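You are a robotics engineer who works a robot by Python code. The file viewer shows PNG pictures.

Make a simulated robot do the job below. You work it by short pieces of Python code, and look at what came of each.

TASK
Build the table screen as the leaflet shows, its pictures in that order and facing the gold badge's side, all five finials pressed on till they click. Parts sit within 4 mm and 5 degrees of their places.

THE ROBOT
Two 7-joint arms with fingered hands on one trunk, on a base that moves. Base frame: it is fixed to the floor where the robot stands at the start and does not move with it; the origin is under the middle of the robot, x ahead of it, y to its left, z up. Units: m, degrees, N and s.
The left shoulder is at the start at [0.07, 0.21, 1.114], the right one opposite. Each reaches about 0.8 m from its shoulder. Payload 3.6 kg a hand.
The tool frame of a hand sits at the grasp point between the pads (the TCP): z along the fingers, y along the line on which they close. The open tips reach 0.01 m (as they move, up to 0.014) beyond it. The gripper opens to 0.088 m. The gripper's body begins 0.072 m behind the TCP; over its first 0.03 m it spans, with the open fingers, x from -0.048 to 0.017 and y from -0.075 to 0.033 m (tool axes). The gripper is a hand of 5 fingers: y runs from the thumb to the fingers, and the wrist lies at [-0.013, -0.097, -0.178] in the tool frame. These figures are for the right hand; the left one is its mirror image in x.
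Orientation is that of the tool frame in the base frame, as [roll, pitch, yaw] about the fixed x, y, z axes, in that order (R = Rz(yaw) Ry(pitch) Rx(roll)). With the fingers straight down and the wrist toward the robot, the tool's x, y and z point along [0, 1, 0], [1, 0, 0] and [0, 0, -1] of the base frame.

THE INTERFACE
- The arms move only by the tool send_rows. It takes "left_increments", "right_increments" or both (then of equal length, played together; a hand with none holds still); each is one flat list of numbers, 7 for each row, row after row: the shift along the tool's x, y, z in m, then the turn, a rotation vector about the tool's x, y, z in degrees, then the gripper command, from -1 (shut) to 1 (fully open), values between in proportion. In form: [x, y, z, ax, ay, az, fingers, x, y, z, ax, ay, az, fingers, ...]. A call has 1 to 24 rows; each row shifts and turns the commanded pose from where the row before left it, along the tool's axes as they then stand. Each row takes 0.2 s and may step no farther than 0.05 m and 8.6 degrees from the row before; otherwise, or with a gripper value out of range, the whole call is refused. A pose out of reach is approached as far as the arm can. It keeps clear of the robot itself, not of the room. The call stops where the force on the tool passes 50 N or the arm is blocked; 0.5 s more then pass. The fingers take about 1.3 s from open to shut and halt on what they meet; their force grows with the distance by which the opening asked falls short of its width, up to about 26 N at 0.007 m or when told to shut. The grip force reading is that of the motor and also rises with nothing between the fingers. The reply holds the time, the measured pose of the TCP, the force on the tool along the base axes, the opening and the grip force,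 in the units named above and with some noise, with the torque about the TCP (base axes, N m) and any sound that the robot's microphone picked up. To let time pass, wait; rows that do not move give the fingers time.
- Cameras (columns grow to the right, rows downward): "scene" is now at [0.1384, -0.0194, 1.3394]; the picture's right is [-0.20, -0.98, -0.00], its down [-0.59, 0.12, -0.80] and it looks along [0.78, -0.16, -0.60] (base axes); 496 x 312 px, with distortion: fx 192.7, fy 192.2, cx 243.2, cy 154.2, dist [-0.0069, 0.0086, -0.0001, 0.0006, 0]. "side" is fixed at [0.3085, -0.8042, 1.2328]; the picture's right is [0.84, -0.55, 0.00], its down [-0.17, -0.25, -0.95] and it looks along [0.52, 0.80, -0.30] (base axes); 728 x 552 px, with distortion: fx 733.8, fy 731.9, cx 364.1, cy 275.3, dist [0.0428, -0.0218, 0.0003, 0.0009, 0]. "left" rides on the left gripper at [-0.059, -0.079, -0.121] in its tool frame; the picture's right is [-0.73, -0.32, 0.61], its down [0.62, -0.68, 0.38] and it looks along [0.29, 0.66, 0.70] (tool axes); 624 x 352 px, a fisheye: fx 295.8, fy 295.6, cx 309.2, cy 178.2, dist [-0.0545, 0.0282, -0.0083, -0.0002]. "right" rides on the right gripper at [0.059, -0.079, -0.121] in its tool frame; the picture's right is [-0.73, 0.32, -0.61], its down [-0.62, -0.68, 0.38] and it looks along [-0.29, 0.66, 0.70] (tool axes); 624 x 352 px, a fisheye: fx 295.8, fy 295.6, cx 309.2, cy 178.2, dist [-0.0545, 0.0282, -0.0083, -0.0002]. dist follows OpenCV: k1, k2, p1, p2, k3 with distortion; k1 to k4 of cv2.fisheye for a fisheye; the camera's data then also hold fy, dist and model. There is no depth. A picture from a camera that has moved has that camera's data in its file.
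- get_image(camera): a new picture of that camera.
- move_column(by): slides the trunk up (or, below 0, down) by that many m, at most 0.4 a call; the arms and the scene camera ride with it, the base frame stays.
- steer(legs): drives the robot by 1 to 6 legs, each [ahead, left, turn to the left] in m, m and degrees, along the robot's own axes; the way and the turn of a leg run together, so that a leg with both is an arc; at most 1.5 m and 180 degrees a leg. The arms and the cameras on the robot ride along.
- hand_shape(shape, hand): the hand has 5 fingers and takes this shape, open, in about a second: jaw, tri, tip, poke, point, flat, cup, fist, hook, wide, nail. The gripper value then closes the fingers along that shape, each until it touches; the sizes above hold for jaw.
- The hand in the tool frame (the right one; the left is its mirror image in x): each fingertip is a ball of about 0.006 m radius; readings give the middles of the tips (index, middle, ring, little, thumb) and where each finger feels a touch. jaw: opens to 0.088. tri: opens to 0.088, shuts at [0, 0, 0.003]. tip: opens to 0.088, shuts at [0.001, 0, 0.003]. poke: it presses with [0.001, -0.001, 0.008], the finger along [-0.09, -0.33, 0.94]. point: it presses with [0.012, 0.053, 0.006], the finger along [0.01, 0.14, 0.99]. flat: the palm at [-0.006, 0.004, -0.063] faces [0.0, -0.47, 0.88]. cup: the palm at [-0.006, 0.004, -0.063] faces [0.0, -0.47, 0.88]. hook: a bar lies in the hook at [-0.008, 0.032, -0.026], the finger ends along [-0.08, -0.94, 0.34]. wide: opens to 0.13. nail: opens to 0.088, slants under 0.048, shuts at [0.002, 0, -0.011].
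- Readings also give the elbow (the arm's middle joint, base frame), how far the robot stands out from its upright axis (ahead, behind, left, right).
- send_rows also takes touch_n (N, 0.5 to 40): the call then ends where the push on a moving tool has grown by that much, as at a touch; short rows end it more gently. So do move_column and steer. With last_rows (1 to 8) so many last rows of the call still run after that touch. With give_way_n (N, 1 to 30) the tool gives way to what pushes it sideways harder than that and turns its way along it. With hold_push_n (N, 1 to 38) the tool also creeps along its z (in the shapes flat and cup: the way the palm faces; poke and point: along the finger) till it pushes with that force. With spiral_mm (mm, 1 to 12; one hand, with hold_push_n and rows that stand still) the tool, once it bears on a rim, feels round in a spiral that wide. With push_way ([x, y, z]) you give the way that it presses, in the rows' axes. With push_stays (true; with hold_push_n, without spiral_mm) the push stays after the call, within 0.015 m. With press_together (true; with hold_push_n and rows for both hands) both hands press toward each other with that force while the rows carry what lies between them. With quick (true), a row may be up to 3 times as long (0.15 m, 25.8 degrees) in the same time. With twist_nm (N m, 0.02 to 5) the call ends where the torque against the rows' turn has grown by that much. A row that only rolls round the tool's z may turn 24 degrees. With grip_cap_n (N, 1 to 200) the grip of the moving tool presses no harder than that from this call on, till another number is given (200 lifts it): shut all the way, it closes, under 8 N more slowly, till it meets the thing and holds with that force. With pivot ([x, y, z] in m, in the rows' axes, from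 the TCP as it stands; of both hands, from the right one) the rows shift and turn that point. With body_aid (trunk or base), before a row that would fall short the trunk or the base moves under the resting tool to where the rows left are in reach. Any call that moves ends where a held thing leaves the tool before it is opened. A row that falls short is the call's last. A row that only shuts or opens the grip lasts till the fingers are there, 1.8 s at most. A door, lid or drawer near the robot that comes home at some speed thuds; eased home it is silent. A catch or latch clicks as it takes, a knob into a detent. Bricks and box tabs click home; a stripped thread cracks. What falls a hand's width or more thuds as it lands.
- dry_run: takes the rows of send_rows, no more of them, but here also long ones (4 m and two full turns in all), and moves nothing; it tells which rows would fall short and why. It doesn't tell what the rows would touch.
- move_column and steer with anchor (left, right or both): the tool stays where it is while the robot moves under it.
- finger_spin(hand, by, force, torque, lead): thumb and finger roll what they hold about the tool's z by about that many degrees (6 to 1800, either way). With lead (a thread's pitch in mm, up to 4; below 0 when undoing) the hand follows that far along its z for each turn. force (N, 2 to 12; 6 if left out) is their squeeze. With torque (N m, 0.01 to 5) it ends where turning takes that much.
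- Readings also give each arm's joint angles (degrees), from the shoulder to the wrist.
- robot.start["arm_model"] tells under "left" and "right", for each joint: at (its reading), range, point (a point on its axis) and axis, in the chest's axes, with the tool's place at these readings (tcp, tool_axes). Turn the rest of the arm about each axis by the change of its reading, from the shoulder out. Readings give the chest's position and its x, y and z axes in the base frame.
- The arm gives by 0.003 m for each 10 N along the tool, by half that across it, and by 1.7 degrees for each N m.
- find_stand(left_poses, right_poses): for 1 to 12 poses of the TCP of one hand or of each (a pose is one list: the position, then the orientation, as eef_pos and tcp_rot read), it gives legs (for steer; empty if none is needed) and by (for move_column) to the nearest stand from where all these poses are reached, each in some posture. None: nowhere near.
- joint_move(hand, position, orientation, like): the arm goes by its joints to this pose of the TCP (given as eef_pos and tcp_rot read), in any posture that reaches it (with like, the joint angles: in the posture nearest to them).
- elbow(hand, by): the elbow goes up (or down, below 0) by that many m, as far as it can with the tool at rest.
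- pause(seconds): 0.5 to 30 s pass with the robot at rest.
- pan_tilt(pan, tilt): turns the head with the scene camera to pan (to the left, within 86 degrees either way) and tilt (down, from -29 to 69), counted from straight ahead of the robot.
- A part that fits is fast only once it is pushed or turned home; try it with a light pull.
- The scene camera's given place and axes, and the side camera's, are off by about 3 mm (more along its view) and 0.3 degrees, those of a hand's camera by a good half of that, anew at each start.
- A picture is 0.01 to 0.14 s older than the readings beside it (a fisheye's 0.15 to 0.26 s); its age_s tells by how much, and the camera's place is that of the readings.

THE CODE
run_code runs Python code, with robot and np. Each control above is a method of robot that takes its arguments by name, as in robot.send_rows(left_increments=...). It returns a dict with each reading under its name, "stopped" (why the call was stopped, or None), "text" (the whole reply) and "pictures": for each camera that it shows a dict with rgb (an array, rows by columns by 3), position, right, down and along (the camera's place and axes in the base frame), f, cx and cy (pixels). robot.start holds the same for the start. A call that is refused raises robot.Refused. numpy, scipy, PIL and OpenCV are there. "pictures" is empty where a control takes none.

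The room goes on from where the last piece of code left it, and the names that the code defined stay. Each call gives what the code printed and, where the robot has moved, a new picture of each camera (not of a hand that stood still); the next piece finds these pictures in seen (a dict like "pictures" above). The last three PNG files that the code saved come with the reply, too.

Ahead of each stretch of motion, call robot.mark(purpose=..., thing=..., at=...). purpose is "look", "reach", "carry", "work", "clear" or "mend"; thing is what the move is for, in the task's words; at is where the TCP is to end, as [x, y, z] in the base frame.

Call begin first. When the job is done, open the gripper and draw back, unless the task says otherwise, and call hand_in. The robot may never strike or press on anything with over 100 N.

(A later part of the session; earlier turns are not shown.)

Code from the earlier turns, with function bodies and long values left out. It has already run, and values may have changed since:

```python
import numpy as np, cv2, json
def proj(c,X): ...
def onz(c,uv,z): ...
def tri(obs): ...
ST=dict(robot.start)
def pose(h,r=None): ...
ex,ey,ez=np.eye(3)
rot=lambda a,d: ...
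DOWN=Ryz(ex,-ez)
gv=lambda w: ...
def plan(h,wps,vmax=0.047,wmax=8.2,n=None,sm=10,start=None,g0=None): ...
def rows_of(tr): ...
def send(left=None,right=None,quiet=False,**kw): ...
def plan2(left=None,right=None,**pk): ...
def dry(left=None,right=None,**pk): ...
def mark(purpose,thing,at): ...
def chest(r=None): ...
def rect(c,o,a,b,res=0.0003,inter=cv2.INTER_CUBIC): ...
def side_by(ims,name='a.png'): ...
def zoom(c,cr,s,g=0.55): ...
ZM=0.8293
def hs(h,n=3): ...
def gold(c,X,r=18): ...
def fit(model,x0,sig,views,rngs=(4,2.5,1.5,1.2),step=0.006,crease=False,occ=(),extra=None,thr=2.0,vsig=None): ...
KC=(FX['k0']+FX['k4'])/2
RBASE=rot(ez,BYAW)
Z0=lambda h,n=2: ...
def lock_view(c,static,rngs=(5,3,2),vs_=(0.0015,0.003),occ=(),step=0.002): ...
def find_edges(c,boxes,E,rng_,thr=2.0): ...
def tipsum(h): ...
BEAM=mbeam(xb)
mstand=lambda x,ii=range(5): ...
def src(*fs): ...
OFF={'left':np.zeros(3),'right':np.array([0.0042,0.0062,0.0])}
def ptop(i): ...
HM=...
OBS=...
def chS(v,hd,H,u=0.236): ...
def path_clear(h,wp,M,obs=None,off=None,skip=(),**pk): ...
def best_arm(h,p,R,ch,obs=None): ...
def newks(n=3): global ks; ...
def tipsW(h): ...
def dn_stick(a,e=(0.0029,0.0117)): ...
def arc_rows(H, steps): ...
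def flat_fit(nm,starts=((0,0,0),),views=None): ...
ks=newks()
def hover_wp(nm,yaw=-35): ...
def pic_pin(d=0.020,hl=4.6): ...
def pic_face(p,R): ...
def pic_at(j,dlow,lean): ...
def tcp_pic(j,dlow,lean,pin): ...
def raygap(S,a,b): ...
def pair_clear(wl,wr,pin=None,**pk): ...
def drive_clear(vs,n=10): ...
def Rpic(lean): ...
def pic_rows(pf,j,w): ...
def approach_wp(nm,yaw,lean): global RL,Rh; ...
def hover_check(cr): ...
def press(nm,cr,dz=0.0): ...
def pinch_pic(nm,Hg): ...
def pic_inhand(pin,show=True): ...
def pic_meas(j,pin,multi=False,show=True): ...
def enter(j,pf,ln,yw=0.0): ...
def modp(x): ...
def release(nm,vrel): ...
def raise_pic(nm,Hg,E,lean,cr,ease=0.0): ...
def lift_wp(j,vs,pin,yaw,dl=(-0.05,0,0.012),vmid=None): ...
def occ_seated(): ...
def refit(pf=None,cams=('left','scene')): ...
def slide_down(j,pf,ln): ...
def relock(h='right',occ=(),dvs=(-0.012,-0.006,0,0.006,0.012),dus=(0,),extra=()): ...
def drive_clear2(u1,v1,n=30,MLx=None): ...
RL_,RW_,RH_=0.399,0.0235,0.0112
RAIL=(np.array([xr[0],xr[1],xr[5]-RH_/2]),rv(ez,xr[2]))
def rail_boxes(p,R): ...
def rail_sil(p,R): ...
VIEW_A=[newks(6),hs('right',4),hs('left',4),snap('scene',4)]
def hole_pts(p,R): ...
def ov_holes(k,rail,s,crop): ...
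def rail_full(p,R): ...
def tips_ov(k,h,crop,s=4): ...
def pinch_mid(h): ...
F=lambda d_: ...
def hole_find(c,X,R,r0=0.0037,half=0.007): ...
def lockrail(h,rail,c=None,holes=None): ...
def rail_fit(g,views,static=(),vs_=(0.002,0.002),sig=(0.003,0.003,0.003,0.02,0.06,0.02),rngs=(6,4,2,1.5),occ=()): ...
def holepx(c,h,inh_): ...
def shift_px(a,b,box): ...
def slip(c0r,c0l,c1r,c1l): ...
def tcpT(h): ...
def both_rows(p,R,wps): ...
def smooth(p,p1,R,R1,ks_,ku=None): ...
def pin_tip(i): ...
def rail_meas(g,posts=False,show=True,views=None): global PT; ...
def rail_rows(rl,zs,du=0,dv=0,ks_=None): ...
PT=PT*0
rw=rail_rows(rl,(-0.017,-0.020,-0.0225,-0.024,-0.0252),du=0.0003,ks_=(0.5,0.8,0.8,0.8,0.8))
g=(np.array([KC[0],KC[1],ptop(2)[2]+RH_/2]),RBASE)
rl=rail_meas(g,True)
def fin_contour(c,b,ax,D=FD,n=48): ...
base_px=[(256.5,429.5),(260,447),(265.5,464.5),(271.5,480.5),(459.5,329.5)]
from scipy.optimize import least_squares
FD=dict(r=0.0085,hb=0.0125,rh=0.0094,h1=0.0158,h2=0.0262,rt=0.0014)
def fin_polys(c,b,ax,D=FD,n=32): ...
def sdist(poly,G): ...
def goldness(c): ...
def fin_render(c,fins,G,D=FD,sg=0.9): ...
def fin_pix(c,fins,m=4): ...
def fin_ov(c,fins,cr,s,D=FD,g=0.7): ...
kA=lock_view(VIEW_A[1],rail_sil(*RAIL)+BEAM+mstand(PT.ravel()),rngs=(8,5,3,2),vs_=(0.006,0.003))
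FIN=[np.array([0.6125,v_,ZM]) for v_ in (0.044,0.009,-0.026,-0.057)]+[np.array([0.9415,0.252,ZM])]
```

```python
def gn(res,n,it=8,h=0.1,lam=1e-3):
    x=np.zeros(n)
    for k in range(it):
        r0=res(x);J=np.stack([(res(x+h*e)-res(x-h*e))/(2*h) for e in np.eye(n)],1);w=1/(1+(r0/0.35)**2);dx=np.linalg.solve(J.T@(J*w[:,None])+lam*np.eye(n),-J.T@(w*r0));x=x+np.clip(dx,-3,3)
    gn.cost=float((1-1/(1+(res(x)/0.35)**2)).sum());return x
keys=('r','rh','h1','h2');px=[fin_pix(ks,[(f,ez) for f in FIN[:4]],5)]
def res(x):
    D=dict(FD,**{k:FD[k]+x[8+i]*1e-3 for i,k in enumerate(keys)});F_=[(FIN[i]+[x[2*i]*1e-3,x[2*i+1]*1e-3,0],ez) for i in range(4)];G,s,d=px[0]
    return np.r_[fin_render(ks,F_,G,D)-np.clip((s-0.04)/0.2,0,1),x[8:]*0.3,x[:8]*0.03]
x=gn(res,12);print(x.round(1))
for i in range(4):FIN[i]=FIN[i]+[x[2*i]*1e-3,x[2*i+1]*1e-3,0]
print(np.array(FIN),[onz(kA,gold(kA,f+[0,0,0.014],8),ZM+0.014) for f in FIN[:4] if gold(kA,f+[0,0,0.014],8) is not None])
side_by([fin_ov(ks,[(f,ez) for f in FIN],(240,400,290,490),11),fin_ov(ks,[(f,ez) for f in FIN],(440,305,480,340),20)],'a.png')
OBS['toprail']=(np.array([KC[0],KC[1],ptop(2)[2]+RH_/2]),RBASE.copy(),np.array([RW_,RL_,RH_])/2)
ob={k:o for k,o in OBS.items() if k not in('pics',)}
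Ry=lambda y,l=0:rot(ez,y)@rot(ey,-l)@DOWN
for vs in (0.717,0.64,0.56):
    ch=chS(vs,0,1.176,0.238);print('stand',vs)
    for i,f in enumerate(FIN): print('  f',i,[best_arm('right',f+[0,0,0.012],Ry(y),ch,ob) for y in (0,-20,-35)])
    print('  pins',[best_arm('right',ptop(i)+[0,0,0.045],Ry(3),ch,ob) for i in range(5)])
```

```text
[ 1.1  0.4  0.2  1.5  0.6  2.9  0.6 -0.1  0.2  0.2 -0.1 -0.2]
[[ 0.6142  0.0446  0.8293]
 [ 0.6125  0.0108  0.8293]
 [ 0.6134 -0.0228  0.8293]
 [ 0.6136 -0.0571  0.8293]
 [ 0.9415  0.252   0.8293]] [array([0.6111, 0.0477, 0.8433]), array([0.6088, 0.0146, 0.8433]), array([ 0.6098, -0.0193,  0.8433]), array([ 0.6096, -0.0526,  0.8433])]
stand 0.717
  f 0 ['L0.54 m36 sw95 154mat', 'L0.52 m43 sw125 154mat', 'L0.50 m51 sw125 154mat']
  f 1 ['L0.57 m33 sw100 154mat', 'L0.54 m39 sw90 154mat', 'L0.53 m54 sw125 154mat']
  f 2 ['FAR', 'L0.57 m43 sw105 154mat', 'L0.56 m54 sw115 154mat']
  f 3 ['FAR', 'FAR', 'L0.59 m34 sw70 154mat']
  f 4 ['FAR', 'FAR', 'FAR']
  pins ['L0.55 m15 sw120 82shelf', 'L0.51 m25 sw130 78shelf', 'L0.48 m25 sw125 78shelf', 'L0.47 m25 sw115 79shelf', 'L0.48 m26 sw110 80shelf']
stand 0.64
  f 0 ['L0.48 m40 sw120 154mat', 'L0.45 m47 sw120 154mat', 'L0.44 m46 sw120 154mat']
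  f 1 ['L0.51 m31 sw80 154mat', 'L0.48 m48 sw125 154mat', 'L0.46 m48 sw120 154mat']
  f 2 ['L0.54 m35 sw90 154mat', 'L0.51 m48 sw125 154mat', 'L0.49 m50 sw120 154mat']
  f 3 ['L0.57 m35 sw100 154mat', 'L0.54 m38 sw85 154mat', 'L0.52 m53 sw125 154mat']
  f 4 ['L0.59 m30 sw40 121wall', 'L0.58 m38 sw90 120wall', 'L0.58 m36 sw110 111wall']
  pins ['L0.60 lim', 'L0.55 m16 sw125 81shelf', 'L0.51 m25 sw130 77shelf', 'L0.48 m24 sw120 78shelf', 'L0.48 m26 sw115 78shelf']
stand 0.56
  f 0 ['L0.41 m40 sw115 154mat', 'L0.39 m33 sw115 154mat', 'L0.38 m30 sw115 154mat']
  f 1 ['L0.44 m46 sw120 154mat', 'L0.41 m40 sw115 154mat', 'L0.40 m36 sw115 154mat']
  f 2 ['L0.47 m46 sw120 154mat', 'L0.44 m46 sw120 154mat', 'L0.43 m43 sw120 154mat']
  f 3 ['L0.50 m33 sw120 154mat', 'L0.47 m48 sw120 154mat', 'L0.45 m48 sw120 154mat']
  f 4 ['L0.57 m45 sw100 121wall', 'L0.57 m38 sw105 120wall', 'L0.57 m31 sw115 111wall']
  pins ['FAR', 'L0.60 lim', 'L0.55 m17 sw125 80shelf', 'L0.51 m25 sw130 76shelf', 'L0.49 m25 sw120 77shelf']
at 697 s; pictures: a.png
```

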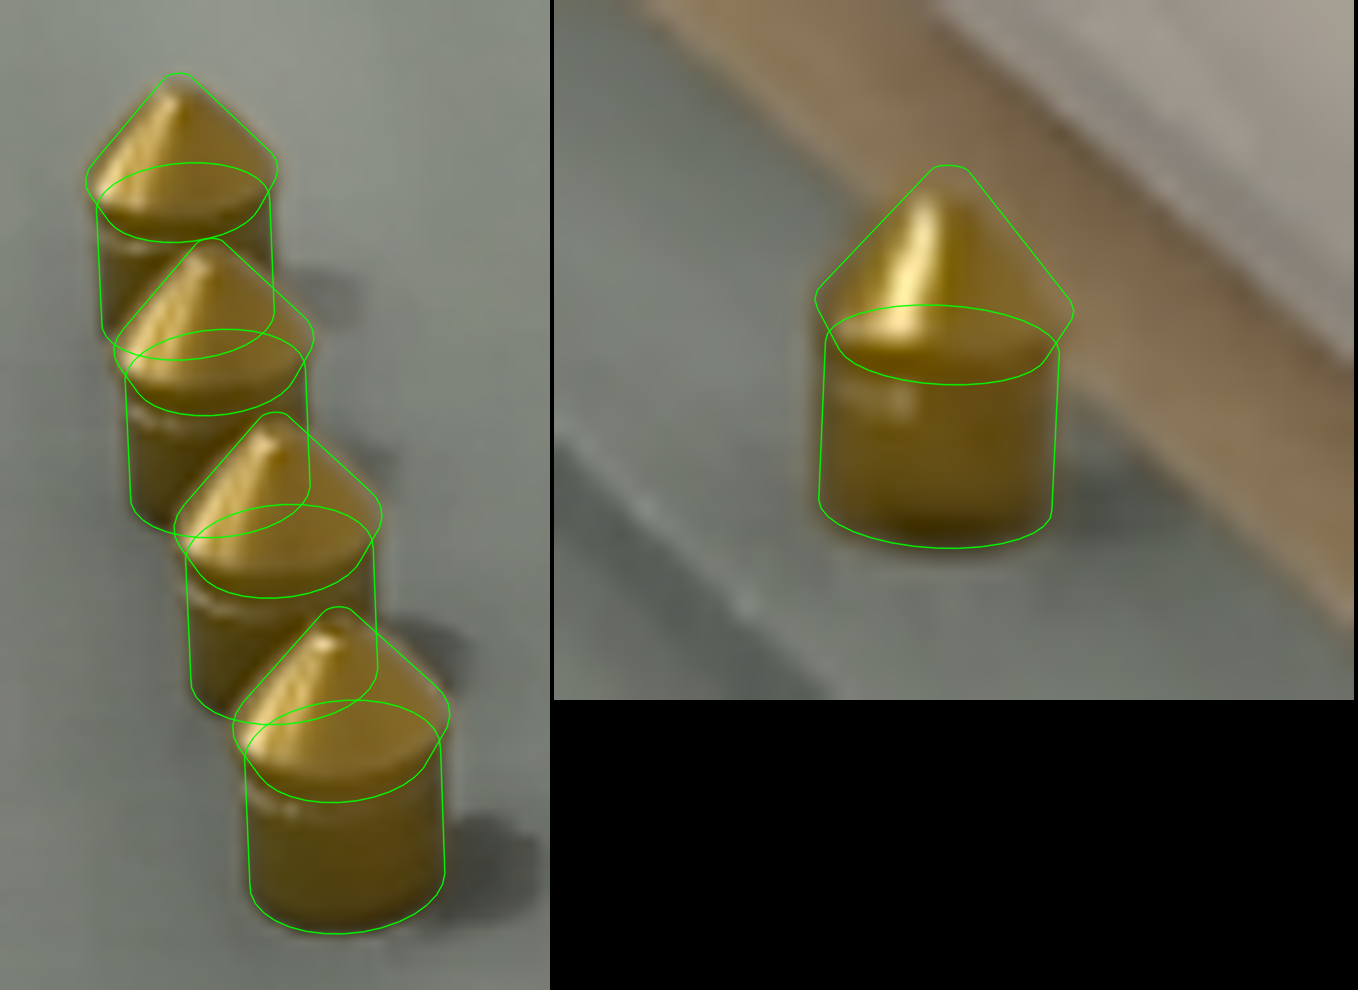

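```python
FIN=[np.array([0.6135,v_,ZM]) for v_ in (0.0445,0.0105,-0.0232,-0.057)]+[np.array([0.9415,0.251,ZM])]
print([best_arm('right',ptop(0)+[0,0,0.04],Ry(y),chest(),ob) for y in (3,12,20)])
pl,Rl=pose('left');pr,Rr=pose('right');g4=gv(0.04);YF=-20
wl=[(pl+[0,0,0.012],Rl,g4,0.5),(pl+[-0.003,0.005,0.05],Rl,g4),(np.array([0.80,0.92,1.13]),DOWN,g4),(np.array([0.78,1.0,1.14]),DOWN,g4)]
wr=[(pr+[0,0,0.012],Rr,g4,0.5),(pr+[-0.003,-0.005,0.05],Rr,g4),(np.array([0.79,0.48,1.12]),Ry(-5),g4),(np.array([0.66,0.20,1.03]),Ry(-15),g4),(FIN[0]+[0,0.005,0.10],Ry(YF),gv(0.036)),(FIN[0]+[0,0,0.044],Ry(YF),gv(0.036),0.5)]
tr=plan2(None,wr);n=len(tr['right'])-1;tl=plan('left',wl);print(n,len(tl)-1)
path_clear('right',wr,HM['tri'],off=np.zeros(3),skip=('pics',));path_clear('left',wl,HM['tri'],off=np.zeros(3),skip=('pics',));dry(right=wr)
```

```text
['L0.55 m15 sw120 87shelf', 'L0.54 m18 sw115 86shelf', 'L0.54 m20 sw115 85shelf']
20 8
20 rows 9toprail/m25 14toprail/m25 44pin3/m26 46pin3/m24 57pin3/m22 68pin4/m19 78pin4/m19 92toprail/m23 118toprail/m26 152shelf/m28 173shelf/m28 195shelf/m29 216mat/m32 199mat/m36 174mat/m39 150mat/m41 126mat/m42 101mat/m44 79mat/m46 57mat/m48 51mat/m49
8 rows 9toprail/m22 13toprail/m22 33pin0/m22 49pin0/m20 57shelf/m21 60shelf/m21 64shelf/m20 68shelf/m22 69shelf/m23
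20 rows: every row is in reach
right fingertips at the last pose, as now bent (base frame): [[0.612, -0.143, 0.87], [0.604, -0.154, 0.87], [0.581, -0.155, 0.927], [0.575, -0.162, 0.932], [0.583, -0.129, 0.87]]
at 697 s; pictures: scene, side
```

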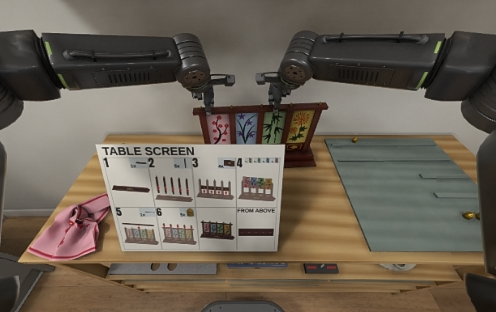

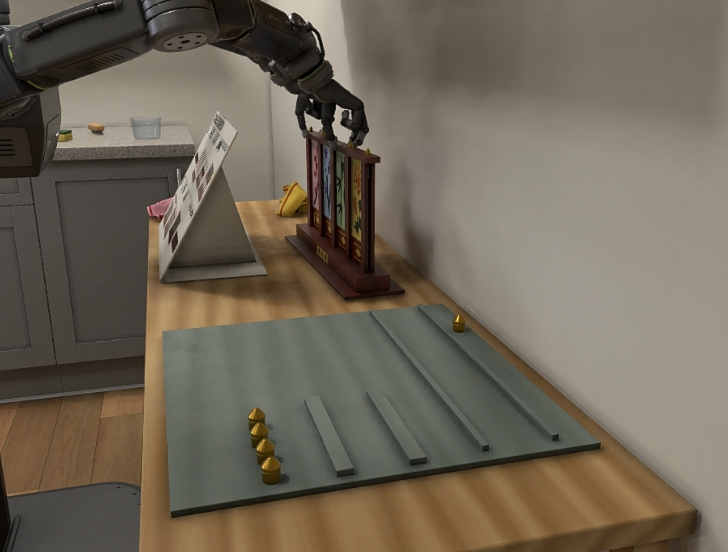

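```python
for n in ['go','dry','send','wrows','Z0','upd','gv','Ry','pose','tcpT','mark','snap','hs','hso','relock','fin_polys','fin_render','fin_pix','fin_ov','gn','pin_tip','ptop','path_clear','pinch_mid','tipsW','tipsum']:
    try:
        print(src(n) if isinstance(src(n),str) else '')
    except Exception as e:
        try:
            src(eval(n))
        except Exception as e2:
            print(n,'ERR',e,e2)
```

```text
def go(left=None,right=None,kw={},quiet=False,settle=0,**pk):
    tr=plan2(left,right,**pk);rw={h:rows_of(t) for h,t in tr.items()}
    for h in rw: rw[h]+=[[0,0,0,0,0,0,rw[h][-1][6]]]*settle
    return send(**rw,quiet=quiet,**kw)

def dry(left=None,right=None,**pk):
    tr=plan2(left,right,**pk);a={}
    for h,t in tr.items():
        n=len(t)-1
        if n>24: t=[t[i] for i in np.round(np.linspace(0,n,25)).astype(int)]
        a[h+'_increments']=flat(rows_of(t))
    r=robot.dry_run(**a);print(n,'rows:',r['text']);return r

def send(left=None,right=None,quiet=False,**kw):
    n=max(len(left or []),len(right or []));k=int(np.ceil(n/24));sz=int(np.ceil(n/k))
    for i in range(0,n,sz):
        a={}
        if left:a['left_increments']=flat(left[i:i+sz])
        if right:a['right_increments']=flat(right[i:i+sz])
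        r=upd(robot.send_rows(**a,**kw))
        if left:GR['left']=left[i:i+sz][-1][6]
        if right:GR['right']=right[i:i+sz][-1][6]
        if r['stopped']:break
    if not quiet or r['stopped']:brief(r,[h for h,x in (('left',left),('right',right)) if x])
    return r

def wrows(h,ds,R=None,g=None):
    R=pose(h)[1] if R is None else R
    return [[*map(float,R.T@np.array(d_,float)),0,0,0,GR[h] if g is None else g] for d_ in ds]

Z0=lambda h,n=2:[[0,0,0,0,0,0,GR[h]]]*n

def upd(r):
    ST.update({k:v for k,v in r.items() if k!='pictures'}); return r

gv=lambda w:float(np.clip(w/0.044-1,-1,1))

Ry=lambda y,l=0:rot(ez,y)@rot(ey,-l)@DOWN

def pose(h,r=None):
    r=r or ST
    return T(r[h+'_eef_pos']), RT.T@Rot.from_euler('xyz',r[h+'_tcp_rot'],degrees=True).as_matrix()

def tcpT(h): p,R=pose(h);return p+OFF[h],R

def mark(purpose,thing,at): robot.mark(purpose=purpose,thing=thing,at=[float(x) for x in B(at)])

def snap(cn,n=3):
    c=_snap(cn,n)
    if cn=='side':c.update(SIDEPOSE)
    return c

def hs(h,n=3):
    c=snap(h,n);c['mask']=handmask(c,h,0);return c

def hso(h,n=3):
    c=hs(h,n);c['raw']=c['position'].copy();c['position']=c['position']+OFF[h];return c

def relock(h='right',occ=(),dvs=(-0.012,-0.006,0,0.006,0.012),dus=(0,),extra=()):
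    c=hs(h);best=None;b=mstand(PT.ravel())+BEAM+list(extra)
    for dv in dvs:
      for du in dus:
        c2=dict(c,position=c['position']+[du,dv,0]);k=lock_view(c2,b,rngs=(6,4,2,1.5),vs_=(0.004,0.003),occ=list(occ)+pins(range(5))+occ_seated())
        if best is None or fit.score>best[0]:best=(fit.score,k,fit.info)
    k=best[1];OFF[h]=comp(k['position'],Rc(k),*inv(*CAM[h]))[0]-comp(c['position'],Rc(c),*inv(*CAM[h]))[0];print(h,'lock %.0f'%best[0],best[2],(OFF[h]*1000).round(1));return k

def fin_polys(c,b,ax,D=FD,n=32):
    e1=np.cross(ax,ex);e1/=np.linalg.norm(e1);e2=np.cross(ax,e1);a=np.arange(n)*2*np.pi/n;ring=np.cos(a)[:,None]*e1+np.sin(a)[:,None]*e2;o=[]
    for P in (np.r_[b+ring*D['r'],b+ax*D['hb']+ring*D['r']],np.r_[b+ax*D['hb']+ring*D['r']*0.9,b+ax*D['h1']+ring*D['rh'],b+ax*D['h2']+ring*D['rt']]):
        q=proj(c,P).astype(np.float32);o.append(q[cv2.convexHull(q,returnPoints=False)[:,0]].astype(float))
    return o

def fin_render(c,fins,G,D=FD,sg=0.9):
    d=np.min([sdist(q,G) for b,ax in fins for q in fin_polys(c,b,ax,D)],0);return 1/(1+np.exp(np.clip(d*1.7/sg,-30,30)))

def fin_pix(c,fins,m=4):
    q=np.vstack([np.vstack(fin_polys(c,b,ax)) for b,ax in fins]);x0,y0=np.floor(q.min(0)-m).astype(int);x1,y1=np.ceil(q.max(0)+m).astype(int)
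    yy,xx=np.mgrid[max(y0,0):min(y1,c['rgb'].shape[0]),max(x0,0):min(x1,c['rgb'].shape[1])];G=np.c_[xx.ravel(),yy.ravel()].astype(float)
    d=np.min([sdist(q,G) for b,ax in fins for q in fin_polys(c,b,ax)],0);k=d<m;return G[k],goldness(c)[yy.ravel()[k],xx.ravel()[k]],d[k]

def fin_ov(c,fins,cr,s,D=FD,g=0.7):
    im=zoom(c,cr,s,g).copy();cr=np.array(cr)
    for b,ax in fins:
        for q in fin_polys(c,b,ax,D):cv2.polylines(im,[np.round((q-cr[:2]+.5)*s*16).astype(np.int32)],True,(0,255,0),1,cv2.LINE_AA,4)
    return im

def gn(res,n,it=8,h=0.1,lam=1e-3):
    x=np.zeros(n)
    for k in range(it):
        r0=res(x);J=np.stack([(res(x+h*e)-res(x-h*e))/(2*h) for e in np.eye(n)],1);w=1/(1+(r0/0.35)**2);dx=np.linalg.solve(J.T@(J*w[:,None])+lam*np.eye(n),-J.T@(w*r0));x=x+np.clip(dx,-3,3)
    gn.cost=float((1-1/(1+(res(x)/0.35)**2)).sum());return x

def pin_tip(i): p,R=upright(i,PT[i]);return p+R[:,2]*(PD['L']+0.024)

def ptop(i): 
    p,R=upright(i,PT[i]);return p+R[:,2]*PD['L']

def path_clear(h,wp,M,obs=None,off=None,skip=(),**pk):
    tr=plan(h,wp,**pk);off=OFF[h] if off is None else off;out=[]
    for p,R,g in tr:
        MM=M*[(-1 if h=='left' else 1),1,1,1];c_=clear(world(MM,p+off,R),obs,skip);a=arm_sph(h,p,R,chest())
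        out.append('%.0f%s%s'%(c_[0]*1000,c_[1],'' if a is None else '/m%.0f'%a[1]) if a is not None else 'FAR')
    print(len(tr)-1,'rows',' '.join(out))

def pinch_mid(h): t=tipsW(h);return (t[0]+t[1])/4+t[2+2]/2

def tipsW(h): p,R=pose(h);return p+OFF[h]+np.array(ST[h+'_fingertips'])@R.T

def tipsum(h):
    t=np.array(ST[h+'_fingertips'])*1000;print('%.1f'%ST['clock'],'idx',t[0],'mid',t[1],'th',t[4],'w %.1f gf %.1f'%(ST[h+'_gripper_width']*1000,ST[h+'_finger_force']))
at 697 s; pictures: none, as the robot has not moved
```

```python
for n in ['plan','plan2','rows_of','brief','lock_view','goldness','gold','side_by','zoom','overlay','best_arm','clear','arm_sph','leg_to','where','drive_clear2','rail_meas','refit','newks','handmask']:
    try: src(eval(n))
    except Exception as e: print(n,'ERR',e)
```

```text
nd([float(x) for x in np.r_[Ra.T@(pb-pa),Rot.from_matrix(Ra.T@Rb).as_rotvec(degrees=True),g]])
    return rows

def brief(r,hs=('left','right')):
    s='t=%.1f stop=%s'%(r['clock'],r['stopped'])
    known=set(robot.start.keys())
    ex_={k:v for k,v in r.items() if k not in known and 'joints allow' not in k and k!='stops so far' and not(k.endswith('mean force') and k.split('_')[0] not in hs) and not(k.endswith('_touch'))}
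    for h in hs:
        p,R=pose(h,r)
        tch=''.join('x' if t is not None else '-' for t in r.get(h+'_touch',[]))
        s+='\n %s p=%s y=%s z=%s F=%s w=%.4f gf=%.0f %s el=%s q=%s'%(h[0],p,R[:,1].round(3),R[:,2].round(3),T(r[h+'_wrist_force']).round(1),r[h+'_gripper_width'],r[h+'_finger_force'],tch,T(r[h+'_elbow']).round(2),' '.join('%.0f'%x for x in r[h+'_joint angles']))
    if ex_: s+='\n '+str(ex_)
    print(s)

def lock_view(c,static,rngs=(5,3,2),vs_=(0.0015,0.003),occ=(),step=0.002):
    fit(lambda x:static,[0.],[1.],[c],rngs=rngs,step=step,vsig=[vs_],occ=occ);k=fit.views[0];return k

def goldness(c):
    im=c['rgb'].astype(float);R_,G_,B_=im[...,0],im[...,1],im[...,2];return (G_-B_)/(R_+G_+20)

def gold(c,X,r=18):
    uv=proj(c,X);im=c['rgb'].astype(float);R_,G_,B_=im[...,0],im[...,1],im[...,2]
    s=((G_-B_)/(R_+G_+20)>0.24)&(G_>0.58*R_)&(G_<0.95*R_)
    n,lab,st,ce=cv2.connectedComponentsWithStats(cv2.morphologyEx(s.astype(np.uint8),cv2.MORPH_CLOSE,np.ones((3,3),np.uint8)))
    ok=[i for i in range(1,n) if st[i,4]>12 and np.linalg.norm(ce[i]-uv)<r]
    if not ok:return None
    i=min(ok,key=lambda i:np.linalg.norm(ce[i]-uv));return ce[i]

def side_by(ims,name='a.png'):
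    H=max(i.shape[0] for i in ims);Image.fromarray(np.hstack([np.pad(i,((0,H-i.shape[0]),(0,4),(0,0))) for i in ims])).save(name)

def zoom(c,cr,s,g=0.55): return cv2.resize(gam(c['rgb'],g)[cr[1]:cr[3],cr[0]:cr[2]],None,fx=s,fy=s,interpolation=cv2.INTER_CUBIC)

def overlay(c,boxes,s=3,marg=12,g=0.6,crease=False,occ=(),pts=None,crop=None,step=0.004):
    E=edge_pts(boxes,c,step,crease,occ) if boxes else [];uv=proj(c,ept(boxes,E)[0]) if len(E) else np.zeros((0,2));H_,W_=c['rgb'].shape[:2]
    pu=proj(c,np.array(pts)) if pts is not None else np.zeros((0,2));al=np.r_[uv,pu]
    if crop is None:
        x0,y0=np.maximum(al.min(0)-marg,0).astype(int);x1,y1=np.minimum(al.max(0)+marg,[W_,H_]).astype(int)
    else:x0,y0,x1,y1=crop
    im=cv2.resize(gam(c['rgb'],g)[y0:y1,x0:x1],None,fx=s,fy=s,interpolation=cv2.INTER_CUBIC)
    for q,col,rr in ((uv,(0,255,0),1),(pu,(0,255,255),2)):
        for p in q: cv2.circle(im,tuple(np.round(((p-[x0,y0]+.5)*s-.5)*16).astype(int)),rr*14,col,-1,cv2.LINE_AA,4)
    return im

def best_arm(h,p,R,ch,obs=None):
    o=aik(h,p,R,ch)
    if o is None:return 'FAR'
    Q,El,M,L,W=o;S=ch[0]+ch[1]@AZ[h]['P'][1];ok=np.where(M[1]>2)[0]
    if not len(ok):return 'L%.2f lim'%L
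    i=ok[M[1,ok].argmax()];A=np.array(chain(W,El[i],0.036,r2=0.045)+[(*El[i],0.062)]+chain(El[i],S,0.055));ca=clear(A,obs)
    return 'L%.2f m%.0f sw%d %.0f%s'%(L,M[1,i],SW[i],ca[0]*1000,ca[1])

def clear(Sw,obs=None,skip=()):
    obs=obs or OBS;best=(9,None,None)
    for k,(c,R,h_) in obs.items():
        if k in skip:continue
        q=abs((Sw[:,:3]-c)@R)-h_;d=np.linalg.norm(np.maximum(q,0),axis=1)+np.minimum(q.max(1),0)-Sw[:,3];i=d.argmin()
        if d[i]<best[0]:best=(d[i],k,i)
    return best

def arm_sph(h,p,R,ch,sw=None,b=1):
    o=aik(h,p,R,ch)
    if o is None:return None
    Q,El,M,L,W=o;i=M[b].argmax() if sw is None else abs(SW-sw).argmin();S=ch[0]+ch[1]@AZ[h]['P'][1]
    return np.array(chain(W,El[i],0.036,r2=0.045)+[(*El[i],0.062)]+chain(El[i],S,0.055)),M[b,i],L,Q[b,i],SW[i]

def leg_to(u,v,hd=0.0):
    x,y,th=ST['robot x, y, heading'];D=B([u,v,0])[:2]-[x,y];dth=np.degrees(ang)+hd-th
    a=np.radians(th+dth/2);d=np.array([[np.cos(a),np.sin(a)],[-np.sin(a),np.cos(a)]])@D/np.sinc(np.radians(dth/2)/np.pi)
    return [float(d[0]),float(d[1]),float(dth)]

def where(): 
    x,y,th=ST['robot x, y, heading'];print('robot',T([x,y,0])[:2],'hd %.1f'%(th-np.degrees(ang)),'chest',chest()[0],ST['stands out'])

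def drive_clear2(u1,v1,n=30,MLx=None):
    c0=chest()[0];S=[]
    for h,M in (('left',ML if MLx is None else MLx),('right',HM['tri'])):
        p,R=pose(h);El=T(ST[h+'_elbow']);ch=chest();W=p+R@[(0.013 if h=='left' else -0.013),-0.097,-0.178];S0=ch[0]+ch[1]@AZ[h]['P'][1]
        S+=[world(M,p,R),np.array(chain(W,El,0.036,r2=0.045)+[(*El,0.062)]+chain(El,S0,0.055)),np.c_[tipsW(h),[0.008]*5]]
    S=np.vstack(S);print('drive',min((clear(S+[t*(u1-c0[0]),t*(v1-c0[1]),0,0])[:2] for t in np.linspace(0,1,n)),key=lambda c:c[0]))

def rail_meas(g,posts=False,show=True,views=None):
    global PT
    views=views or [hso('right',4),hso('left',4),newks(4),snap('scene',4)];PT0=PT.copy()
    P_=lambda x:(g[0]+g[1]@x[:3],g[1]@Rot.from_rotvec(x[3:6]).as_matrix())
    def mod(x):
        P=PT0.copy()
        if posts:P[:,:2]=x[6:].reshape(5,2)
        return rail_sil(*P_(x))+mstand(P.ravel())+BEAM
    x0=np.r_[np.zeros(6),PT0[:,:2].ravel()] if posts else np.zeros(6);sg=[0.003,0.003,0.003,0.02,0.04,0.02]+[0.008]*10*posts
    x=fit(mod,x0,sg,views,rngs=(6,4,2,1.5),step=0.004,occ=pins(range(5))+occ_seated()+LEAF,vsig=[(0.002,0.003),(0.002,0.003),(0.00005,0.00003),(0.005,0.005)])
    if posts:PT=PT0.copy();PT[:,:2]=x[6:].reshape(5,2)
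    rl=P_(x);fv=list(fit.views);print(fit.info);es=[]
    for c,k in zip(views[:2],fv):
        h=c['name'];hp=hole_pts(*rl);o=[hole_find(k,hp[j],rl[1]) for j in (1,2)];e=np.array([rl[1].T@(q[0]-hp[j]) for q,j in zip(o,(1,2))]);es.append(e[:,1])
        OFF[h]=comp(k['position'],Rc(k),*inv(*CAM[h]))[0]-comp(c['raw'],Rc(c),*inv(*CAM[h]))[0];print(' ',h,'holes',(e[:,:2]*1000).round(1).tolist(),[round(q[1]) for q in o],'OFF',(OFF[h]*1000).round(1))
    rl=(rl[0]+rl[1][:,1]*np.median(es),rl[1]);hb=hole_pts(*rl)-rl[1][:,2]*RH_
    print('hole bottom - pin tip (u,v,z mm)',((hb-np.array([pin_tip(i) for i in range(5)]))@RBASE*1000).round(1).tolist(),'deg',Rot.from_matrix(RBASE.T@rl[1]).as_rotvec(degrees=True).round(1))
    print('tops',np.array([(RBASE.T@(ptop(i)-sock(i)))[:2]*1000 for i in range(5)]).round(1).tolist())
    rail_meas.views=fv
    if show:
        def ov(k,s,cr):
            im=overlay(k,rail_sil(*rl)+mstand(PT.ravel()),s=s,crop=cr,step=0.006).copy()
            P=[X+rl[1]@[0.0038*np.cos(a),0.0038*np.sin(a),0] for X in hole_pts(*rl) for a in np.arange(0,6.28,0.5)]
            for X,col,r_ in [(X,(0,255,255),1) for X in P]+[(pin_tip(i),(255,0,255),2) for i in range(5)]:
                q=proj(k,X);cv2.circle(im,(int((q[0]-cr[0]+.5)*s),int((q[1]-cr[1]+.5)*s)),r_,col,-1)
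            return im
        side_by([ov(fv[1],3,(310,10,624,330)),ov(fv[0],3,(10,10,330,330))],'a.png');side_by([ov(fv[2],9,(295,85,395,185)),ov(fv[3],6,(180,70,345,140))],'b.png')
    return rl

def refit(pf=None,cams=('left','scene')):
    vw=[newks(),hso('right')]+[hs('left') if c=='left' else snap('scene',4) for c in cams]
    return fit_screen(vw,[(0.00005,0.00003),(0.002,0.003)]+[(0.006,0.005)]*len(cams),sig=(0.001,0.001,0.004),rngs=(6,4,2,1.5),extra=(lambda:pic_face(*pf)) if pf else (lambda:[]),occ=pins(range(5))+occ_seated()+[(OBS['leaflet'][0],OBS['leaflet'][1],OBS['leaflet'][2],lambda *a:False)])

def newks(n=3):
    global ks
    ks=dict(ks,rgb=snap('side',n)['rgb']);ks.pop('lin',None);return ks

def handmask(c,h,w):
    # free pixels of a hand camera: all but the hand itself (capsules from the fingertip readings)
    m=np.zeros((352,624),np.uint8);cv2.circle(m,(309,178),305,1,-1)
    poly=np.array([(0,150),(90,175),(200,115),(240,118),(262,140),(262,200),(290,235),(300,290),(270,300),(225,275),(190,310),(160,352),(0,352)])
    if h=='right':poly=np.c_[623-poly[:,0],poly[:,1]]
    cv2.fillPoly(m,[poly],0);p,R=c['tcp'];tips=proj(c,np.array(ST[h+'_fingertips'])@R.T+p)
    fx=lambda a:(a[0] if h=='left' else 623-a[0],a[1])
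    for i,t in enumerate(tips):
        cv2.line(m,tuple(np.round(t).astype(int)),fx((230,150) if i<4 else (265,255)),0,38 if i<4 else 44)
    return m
at 697 s; pictures: none, as the robot has not moved
```

```python
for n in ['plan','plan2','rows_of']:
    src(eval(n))
print(HM.keys());print(OBS.keys())
```

```text
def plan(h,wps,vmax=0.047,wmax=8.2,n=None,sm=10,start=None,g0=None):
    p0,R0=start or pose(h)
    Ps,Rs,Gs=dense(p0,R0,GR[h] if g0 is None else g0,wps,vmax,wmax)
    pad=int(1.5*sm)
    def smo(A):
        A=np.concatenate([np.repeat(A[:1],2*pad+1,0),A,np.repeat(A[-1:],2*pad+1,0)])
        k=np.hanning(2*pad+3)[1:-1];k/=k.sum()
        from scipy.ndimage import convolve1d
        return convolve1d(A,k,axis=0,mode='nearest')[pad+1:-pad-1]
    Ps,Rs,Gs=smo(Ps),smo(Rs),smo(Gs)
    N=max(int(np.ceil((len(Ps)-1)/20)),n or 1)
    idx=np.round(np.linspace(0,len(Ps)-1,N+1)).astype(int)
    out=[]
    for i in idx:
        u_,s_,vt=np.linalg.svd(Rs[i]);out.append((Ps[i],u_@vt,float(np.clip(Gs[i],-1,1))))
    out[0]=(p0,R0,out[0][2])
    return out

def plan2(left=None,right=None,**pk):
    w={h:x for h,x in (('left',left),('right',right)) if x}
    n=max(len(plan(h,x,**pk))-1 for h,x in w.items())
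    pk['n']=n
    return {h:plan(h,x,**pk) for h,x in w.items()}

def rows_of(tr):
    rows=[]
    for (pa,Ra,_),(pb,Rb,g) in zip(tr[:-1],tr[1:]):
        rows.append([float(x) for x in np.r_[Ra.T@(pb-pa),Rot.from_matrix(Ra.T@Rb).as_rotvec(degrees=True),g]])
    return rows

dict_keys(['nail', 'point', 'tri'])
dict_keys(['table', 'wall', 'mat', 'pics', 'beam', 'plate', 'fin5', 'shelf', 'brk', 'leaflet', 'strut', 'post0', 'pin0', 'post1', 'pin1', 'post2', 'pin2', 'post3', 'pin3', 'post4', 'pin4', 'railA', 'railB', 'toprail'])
at 697 s; pictures: none, as the robot has not moved
```

```python
mark('clear','top rail',[.78,1.0,1.14])
r=send(left=[[0,0,0,0,0,0,g4]],right=[[0,0,0,0,0,0,g4]])
print(r['text'][:0]);tipsum('left');tipsum('right')
rl_=rows_of(plan('left',wl));rr_=rows_of(plan('right',wr));n=len(rr_)+2
rl_+=[[0,0,0,0,0,0,rl_[-1][6]]]*(n-len(rl_));rr_+=[[0,0,0,0,0,0,rr_[-1][6]]]*2
print(len(rl_),len(rr_))
if ST['left_gripper_width']>0.03 and ST['right_gripper_width']>0.03:
    mark('reach','first finial',FIN[0]+[0,0,.044])
    r=send(left=rl_,right=rr_)
```

```text
t=698.5 stop=None
 l p=[0.8496 0.8112 1.0554] y=[0.998 0.058 0.   ] z=[-0.     0.007 -1.   ] F=[-1.   0.1 -0.3] w=0.0388 gf=0  el=[0.58 1.05 1.28] q=113 28 -111 93 73 -66 73
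 r p=[0.8609 0.6183 1.0546] y=[0.998 0.056 0.   ] z=[-0.001  0.012 -1.   ] F=[ 0.  -0.8  0.1] w=0.0388 gf=0  el=[0.57 0.38 1.28] q=112 30 -112 90 76 -59 64
 {'left_mean force': [-0.08, -0.4, 0.46], 'right_mean force': [0.08, 0.28, 0.04]}

698.5 idx [-6.8 25.5  3.3] mid [ 6.9 26.4  3.3] th [  0.8 -26.4   2.4] w 38.8 gf 0.0
698.5 idx [ 6.9 26.1  3.6] mid [-7.  26.2  5.1] th [ -0.3 -26.8   2.7] w 38.8 gf 0.0
22 22
t=704.0 stop=None
 l p=[0.7799 1.0001 1.1411] y=[1. 0. 0.] z=[ 0.     0.005 -1.   ] F=[-0.5 -0.1  0.5] w=0.0388 gf=0  el=[0.45 1.19 1.27] q=126 63 -109 106 83 -71 45
 r p=[0.6126 0.045  0.8717] y=[ 0.939 -0.344 -0.002] z=[-0.002  0.001 -1.   ] F=[-0.3  0.3  0.2] w=0.0351 gf=0  el=[0.27 0.21 1.13] q=125 106 -137 78 87 -39 -6
 {'left_mean force': [0.35, 0.27, -0.17], 'right_mean force': [0.02, -0.02, -0.04]}
at 704 s; pictures: scene, right, left, side
```

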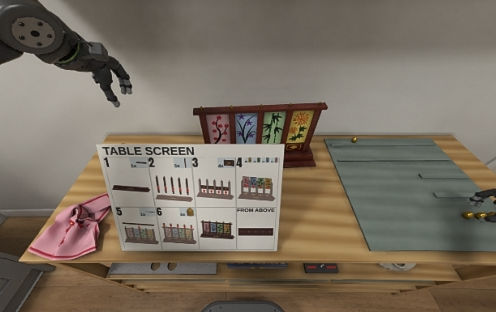

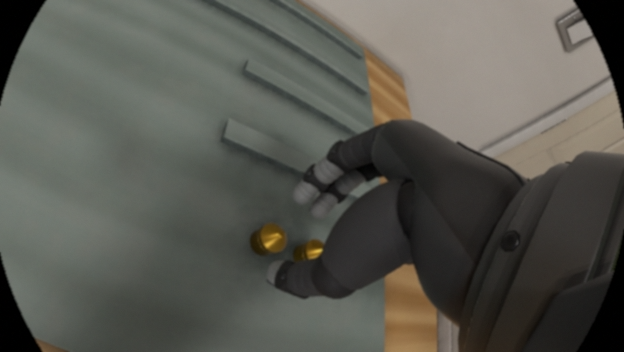

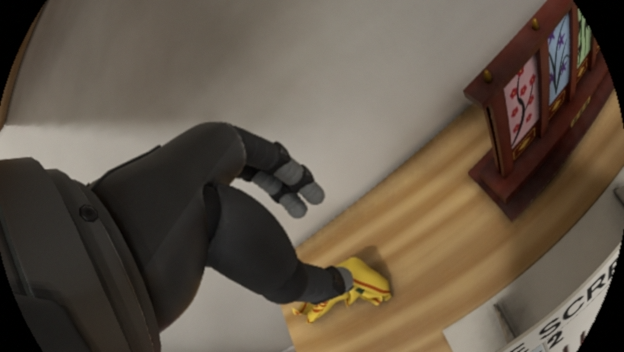

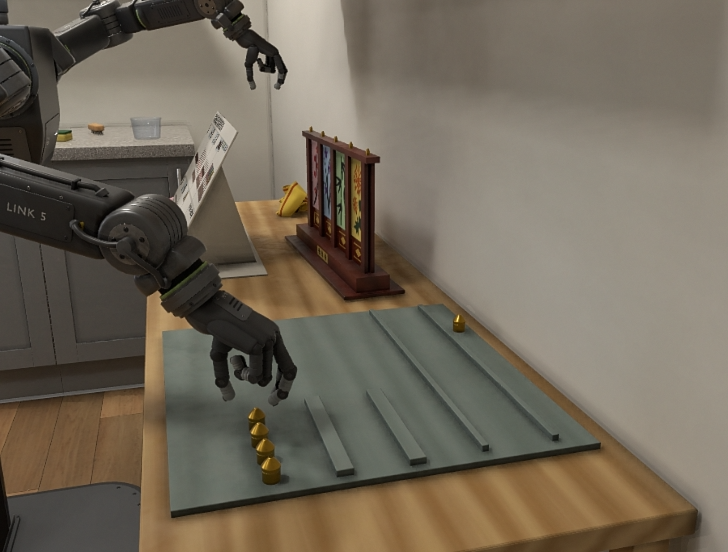

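```python
c=hs('right',4);k_=newks(4);ezv=np.array([0,0,1.])
def fin_fit(c,b0,dims=(0,1),ax=None,others=(),occl=None):
    ax=ezv if ax is None else ax
    b=np.array(b0,float).copy()
    for m in (14,5,4):
        G,s,d=fin_pix(c,[(b,ax)],m);tg=np.clip((s-.04)/.2,0,1)
        if occl is not None:kk=occl(G);G,tg=G[kk],tg[kk]
        E=np.eye(3)[list(dims)]
        x=gn(lambda x:fin_render(c,[(b+x@E/1000,ax)]+list(others),G,sg=2.5 if m>10 else 0.9)-tg,len(dims),it=6);b=b+x@E/1000
    return b
b_=fin_fit(c,FIN[0]-[0.002,0.002,0.001],others=[]);print(b_,gn.cost)
b3=fin_fit(c,b_,dims=(0,1,2));print(b3,gn.cost)
OFF['right']=np.zeros(3);tw=tipsW('right');print(tw,pinch_mid('right'))
im=zoom(k_,(195,360,315,490),7,0.7).copy()
for t in tw[[0,1,4]]:
    q=proj(k_,t);rr=0.006*733/np.dot(t-k_['position'],k_['along']);cv2.circle(im,(int((q[0]-195+.5)*7),int((q[1]-360+.5)*7)),int(rr*7),(0,255,0),1)
side_by([fin_ov(c,[(b_,ezv),(b3,ezv)],(230,160,360,300),6),im])
```

```text
[0.6183 0.0465 0.8283] 72.2389673683067
[0.6201 0.0441 0.8236] 45.61599649266937
[[0.6379 0.0428 0.867 ]
 [0.6331 0.0308 0.8683]
 [0.5997 0.0276 0.9182]
 [0.5953 0.0175 0.9232]
 [0.5884 0.0538 0.8681]] [0.612  0.0453 0.8679]
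at 704 s; pictures: a.png
```

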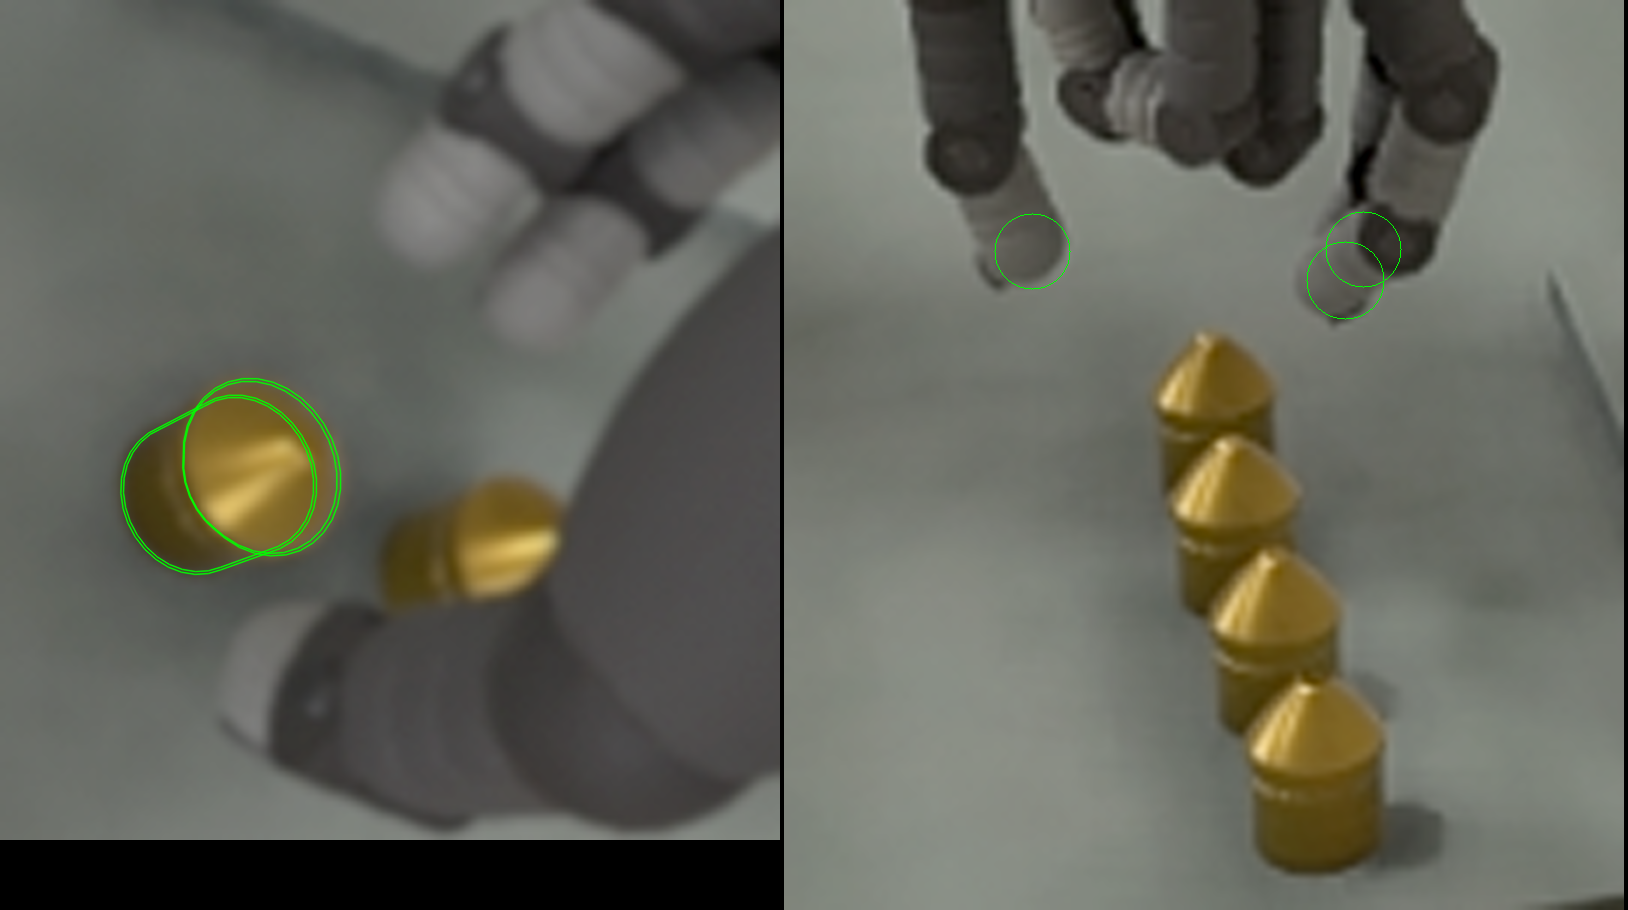

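```python
def tips_ov(im,c,tw,cr,s,col=(0,255,255)):
    for t in tw:
        d=t-c['position'];d/=np.linalg.norm(d);e1=np.cross(d,[0.3,0.2,1]);e1/=np.linalg.norm(e1);e2=np.cross(d,e1);a=np.arange(24)*np.pi/12
        q=proj(c,t+0.006*(np.cos(a)[:,None]*e1+np.sin(a)[:,None]*e2));cv2.polylines(im,[np.round((q-np.array(cr[:2])+.5)*s*16).astype(np.int32)],True,col,1,cv2.LINE_AA,4)
    return im
cr=(235,170,345,295);im1=tips_ov(zoom(c,cr,7,0.7).copy(),c,tw[[0,1,4]],cr,7)
gs=np.clip(goldness(c)[cr[1]:cr[3],cr[0]:cr[2]]*600,0,255).astype(np.uint8);im2=np.repeat(cv2.resize(gs,None,fx=7,fy=7,interpolation=cv2.INTER_CUBIC)[...,None],3,2)
side_by([im1,im2],'a.png')
cr=(210,375,305,490);im3=tips_ov(fin_ov(k_,[(f,ezv) for f in FIN[:4]],cr,9),k_,tw[[0,1,4]],cr,9);side_by([im3,zoom(k_,cr,9,0.7)],'b.png')
print(c['position'],k_['position'],k_['right'],k_['down'])
```

```text
[0.5587 0.1299 0.9944] [ 0.5269 -0.6751  1.234 ] [ 0.9605 -0.2782  0.0033] [-0.0815 -0.2928 -0.9527]
at 704 s; pictures: a.png, b.png
```

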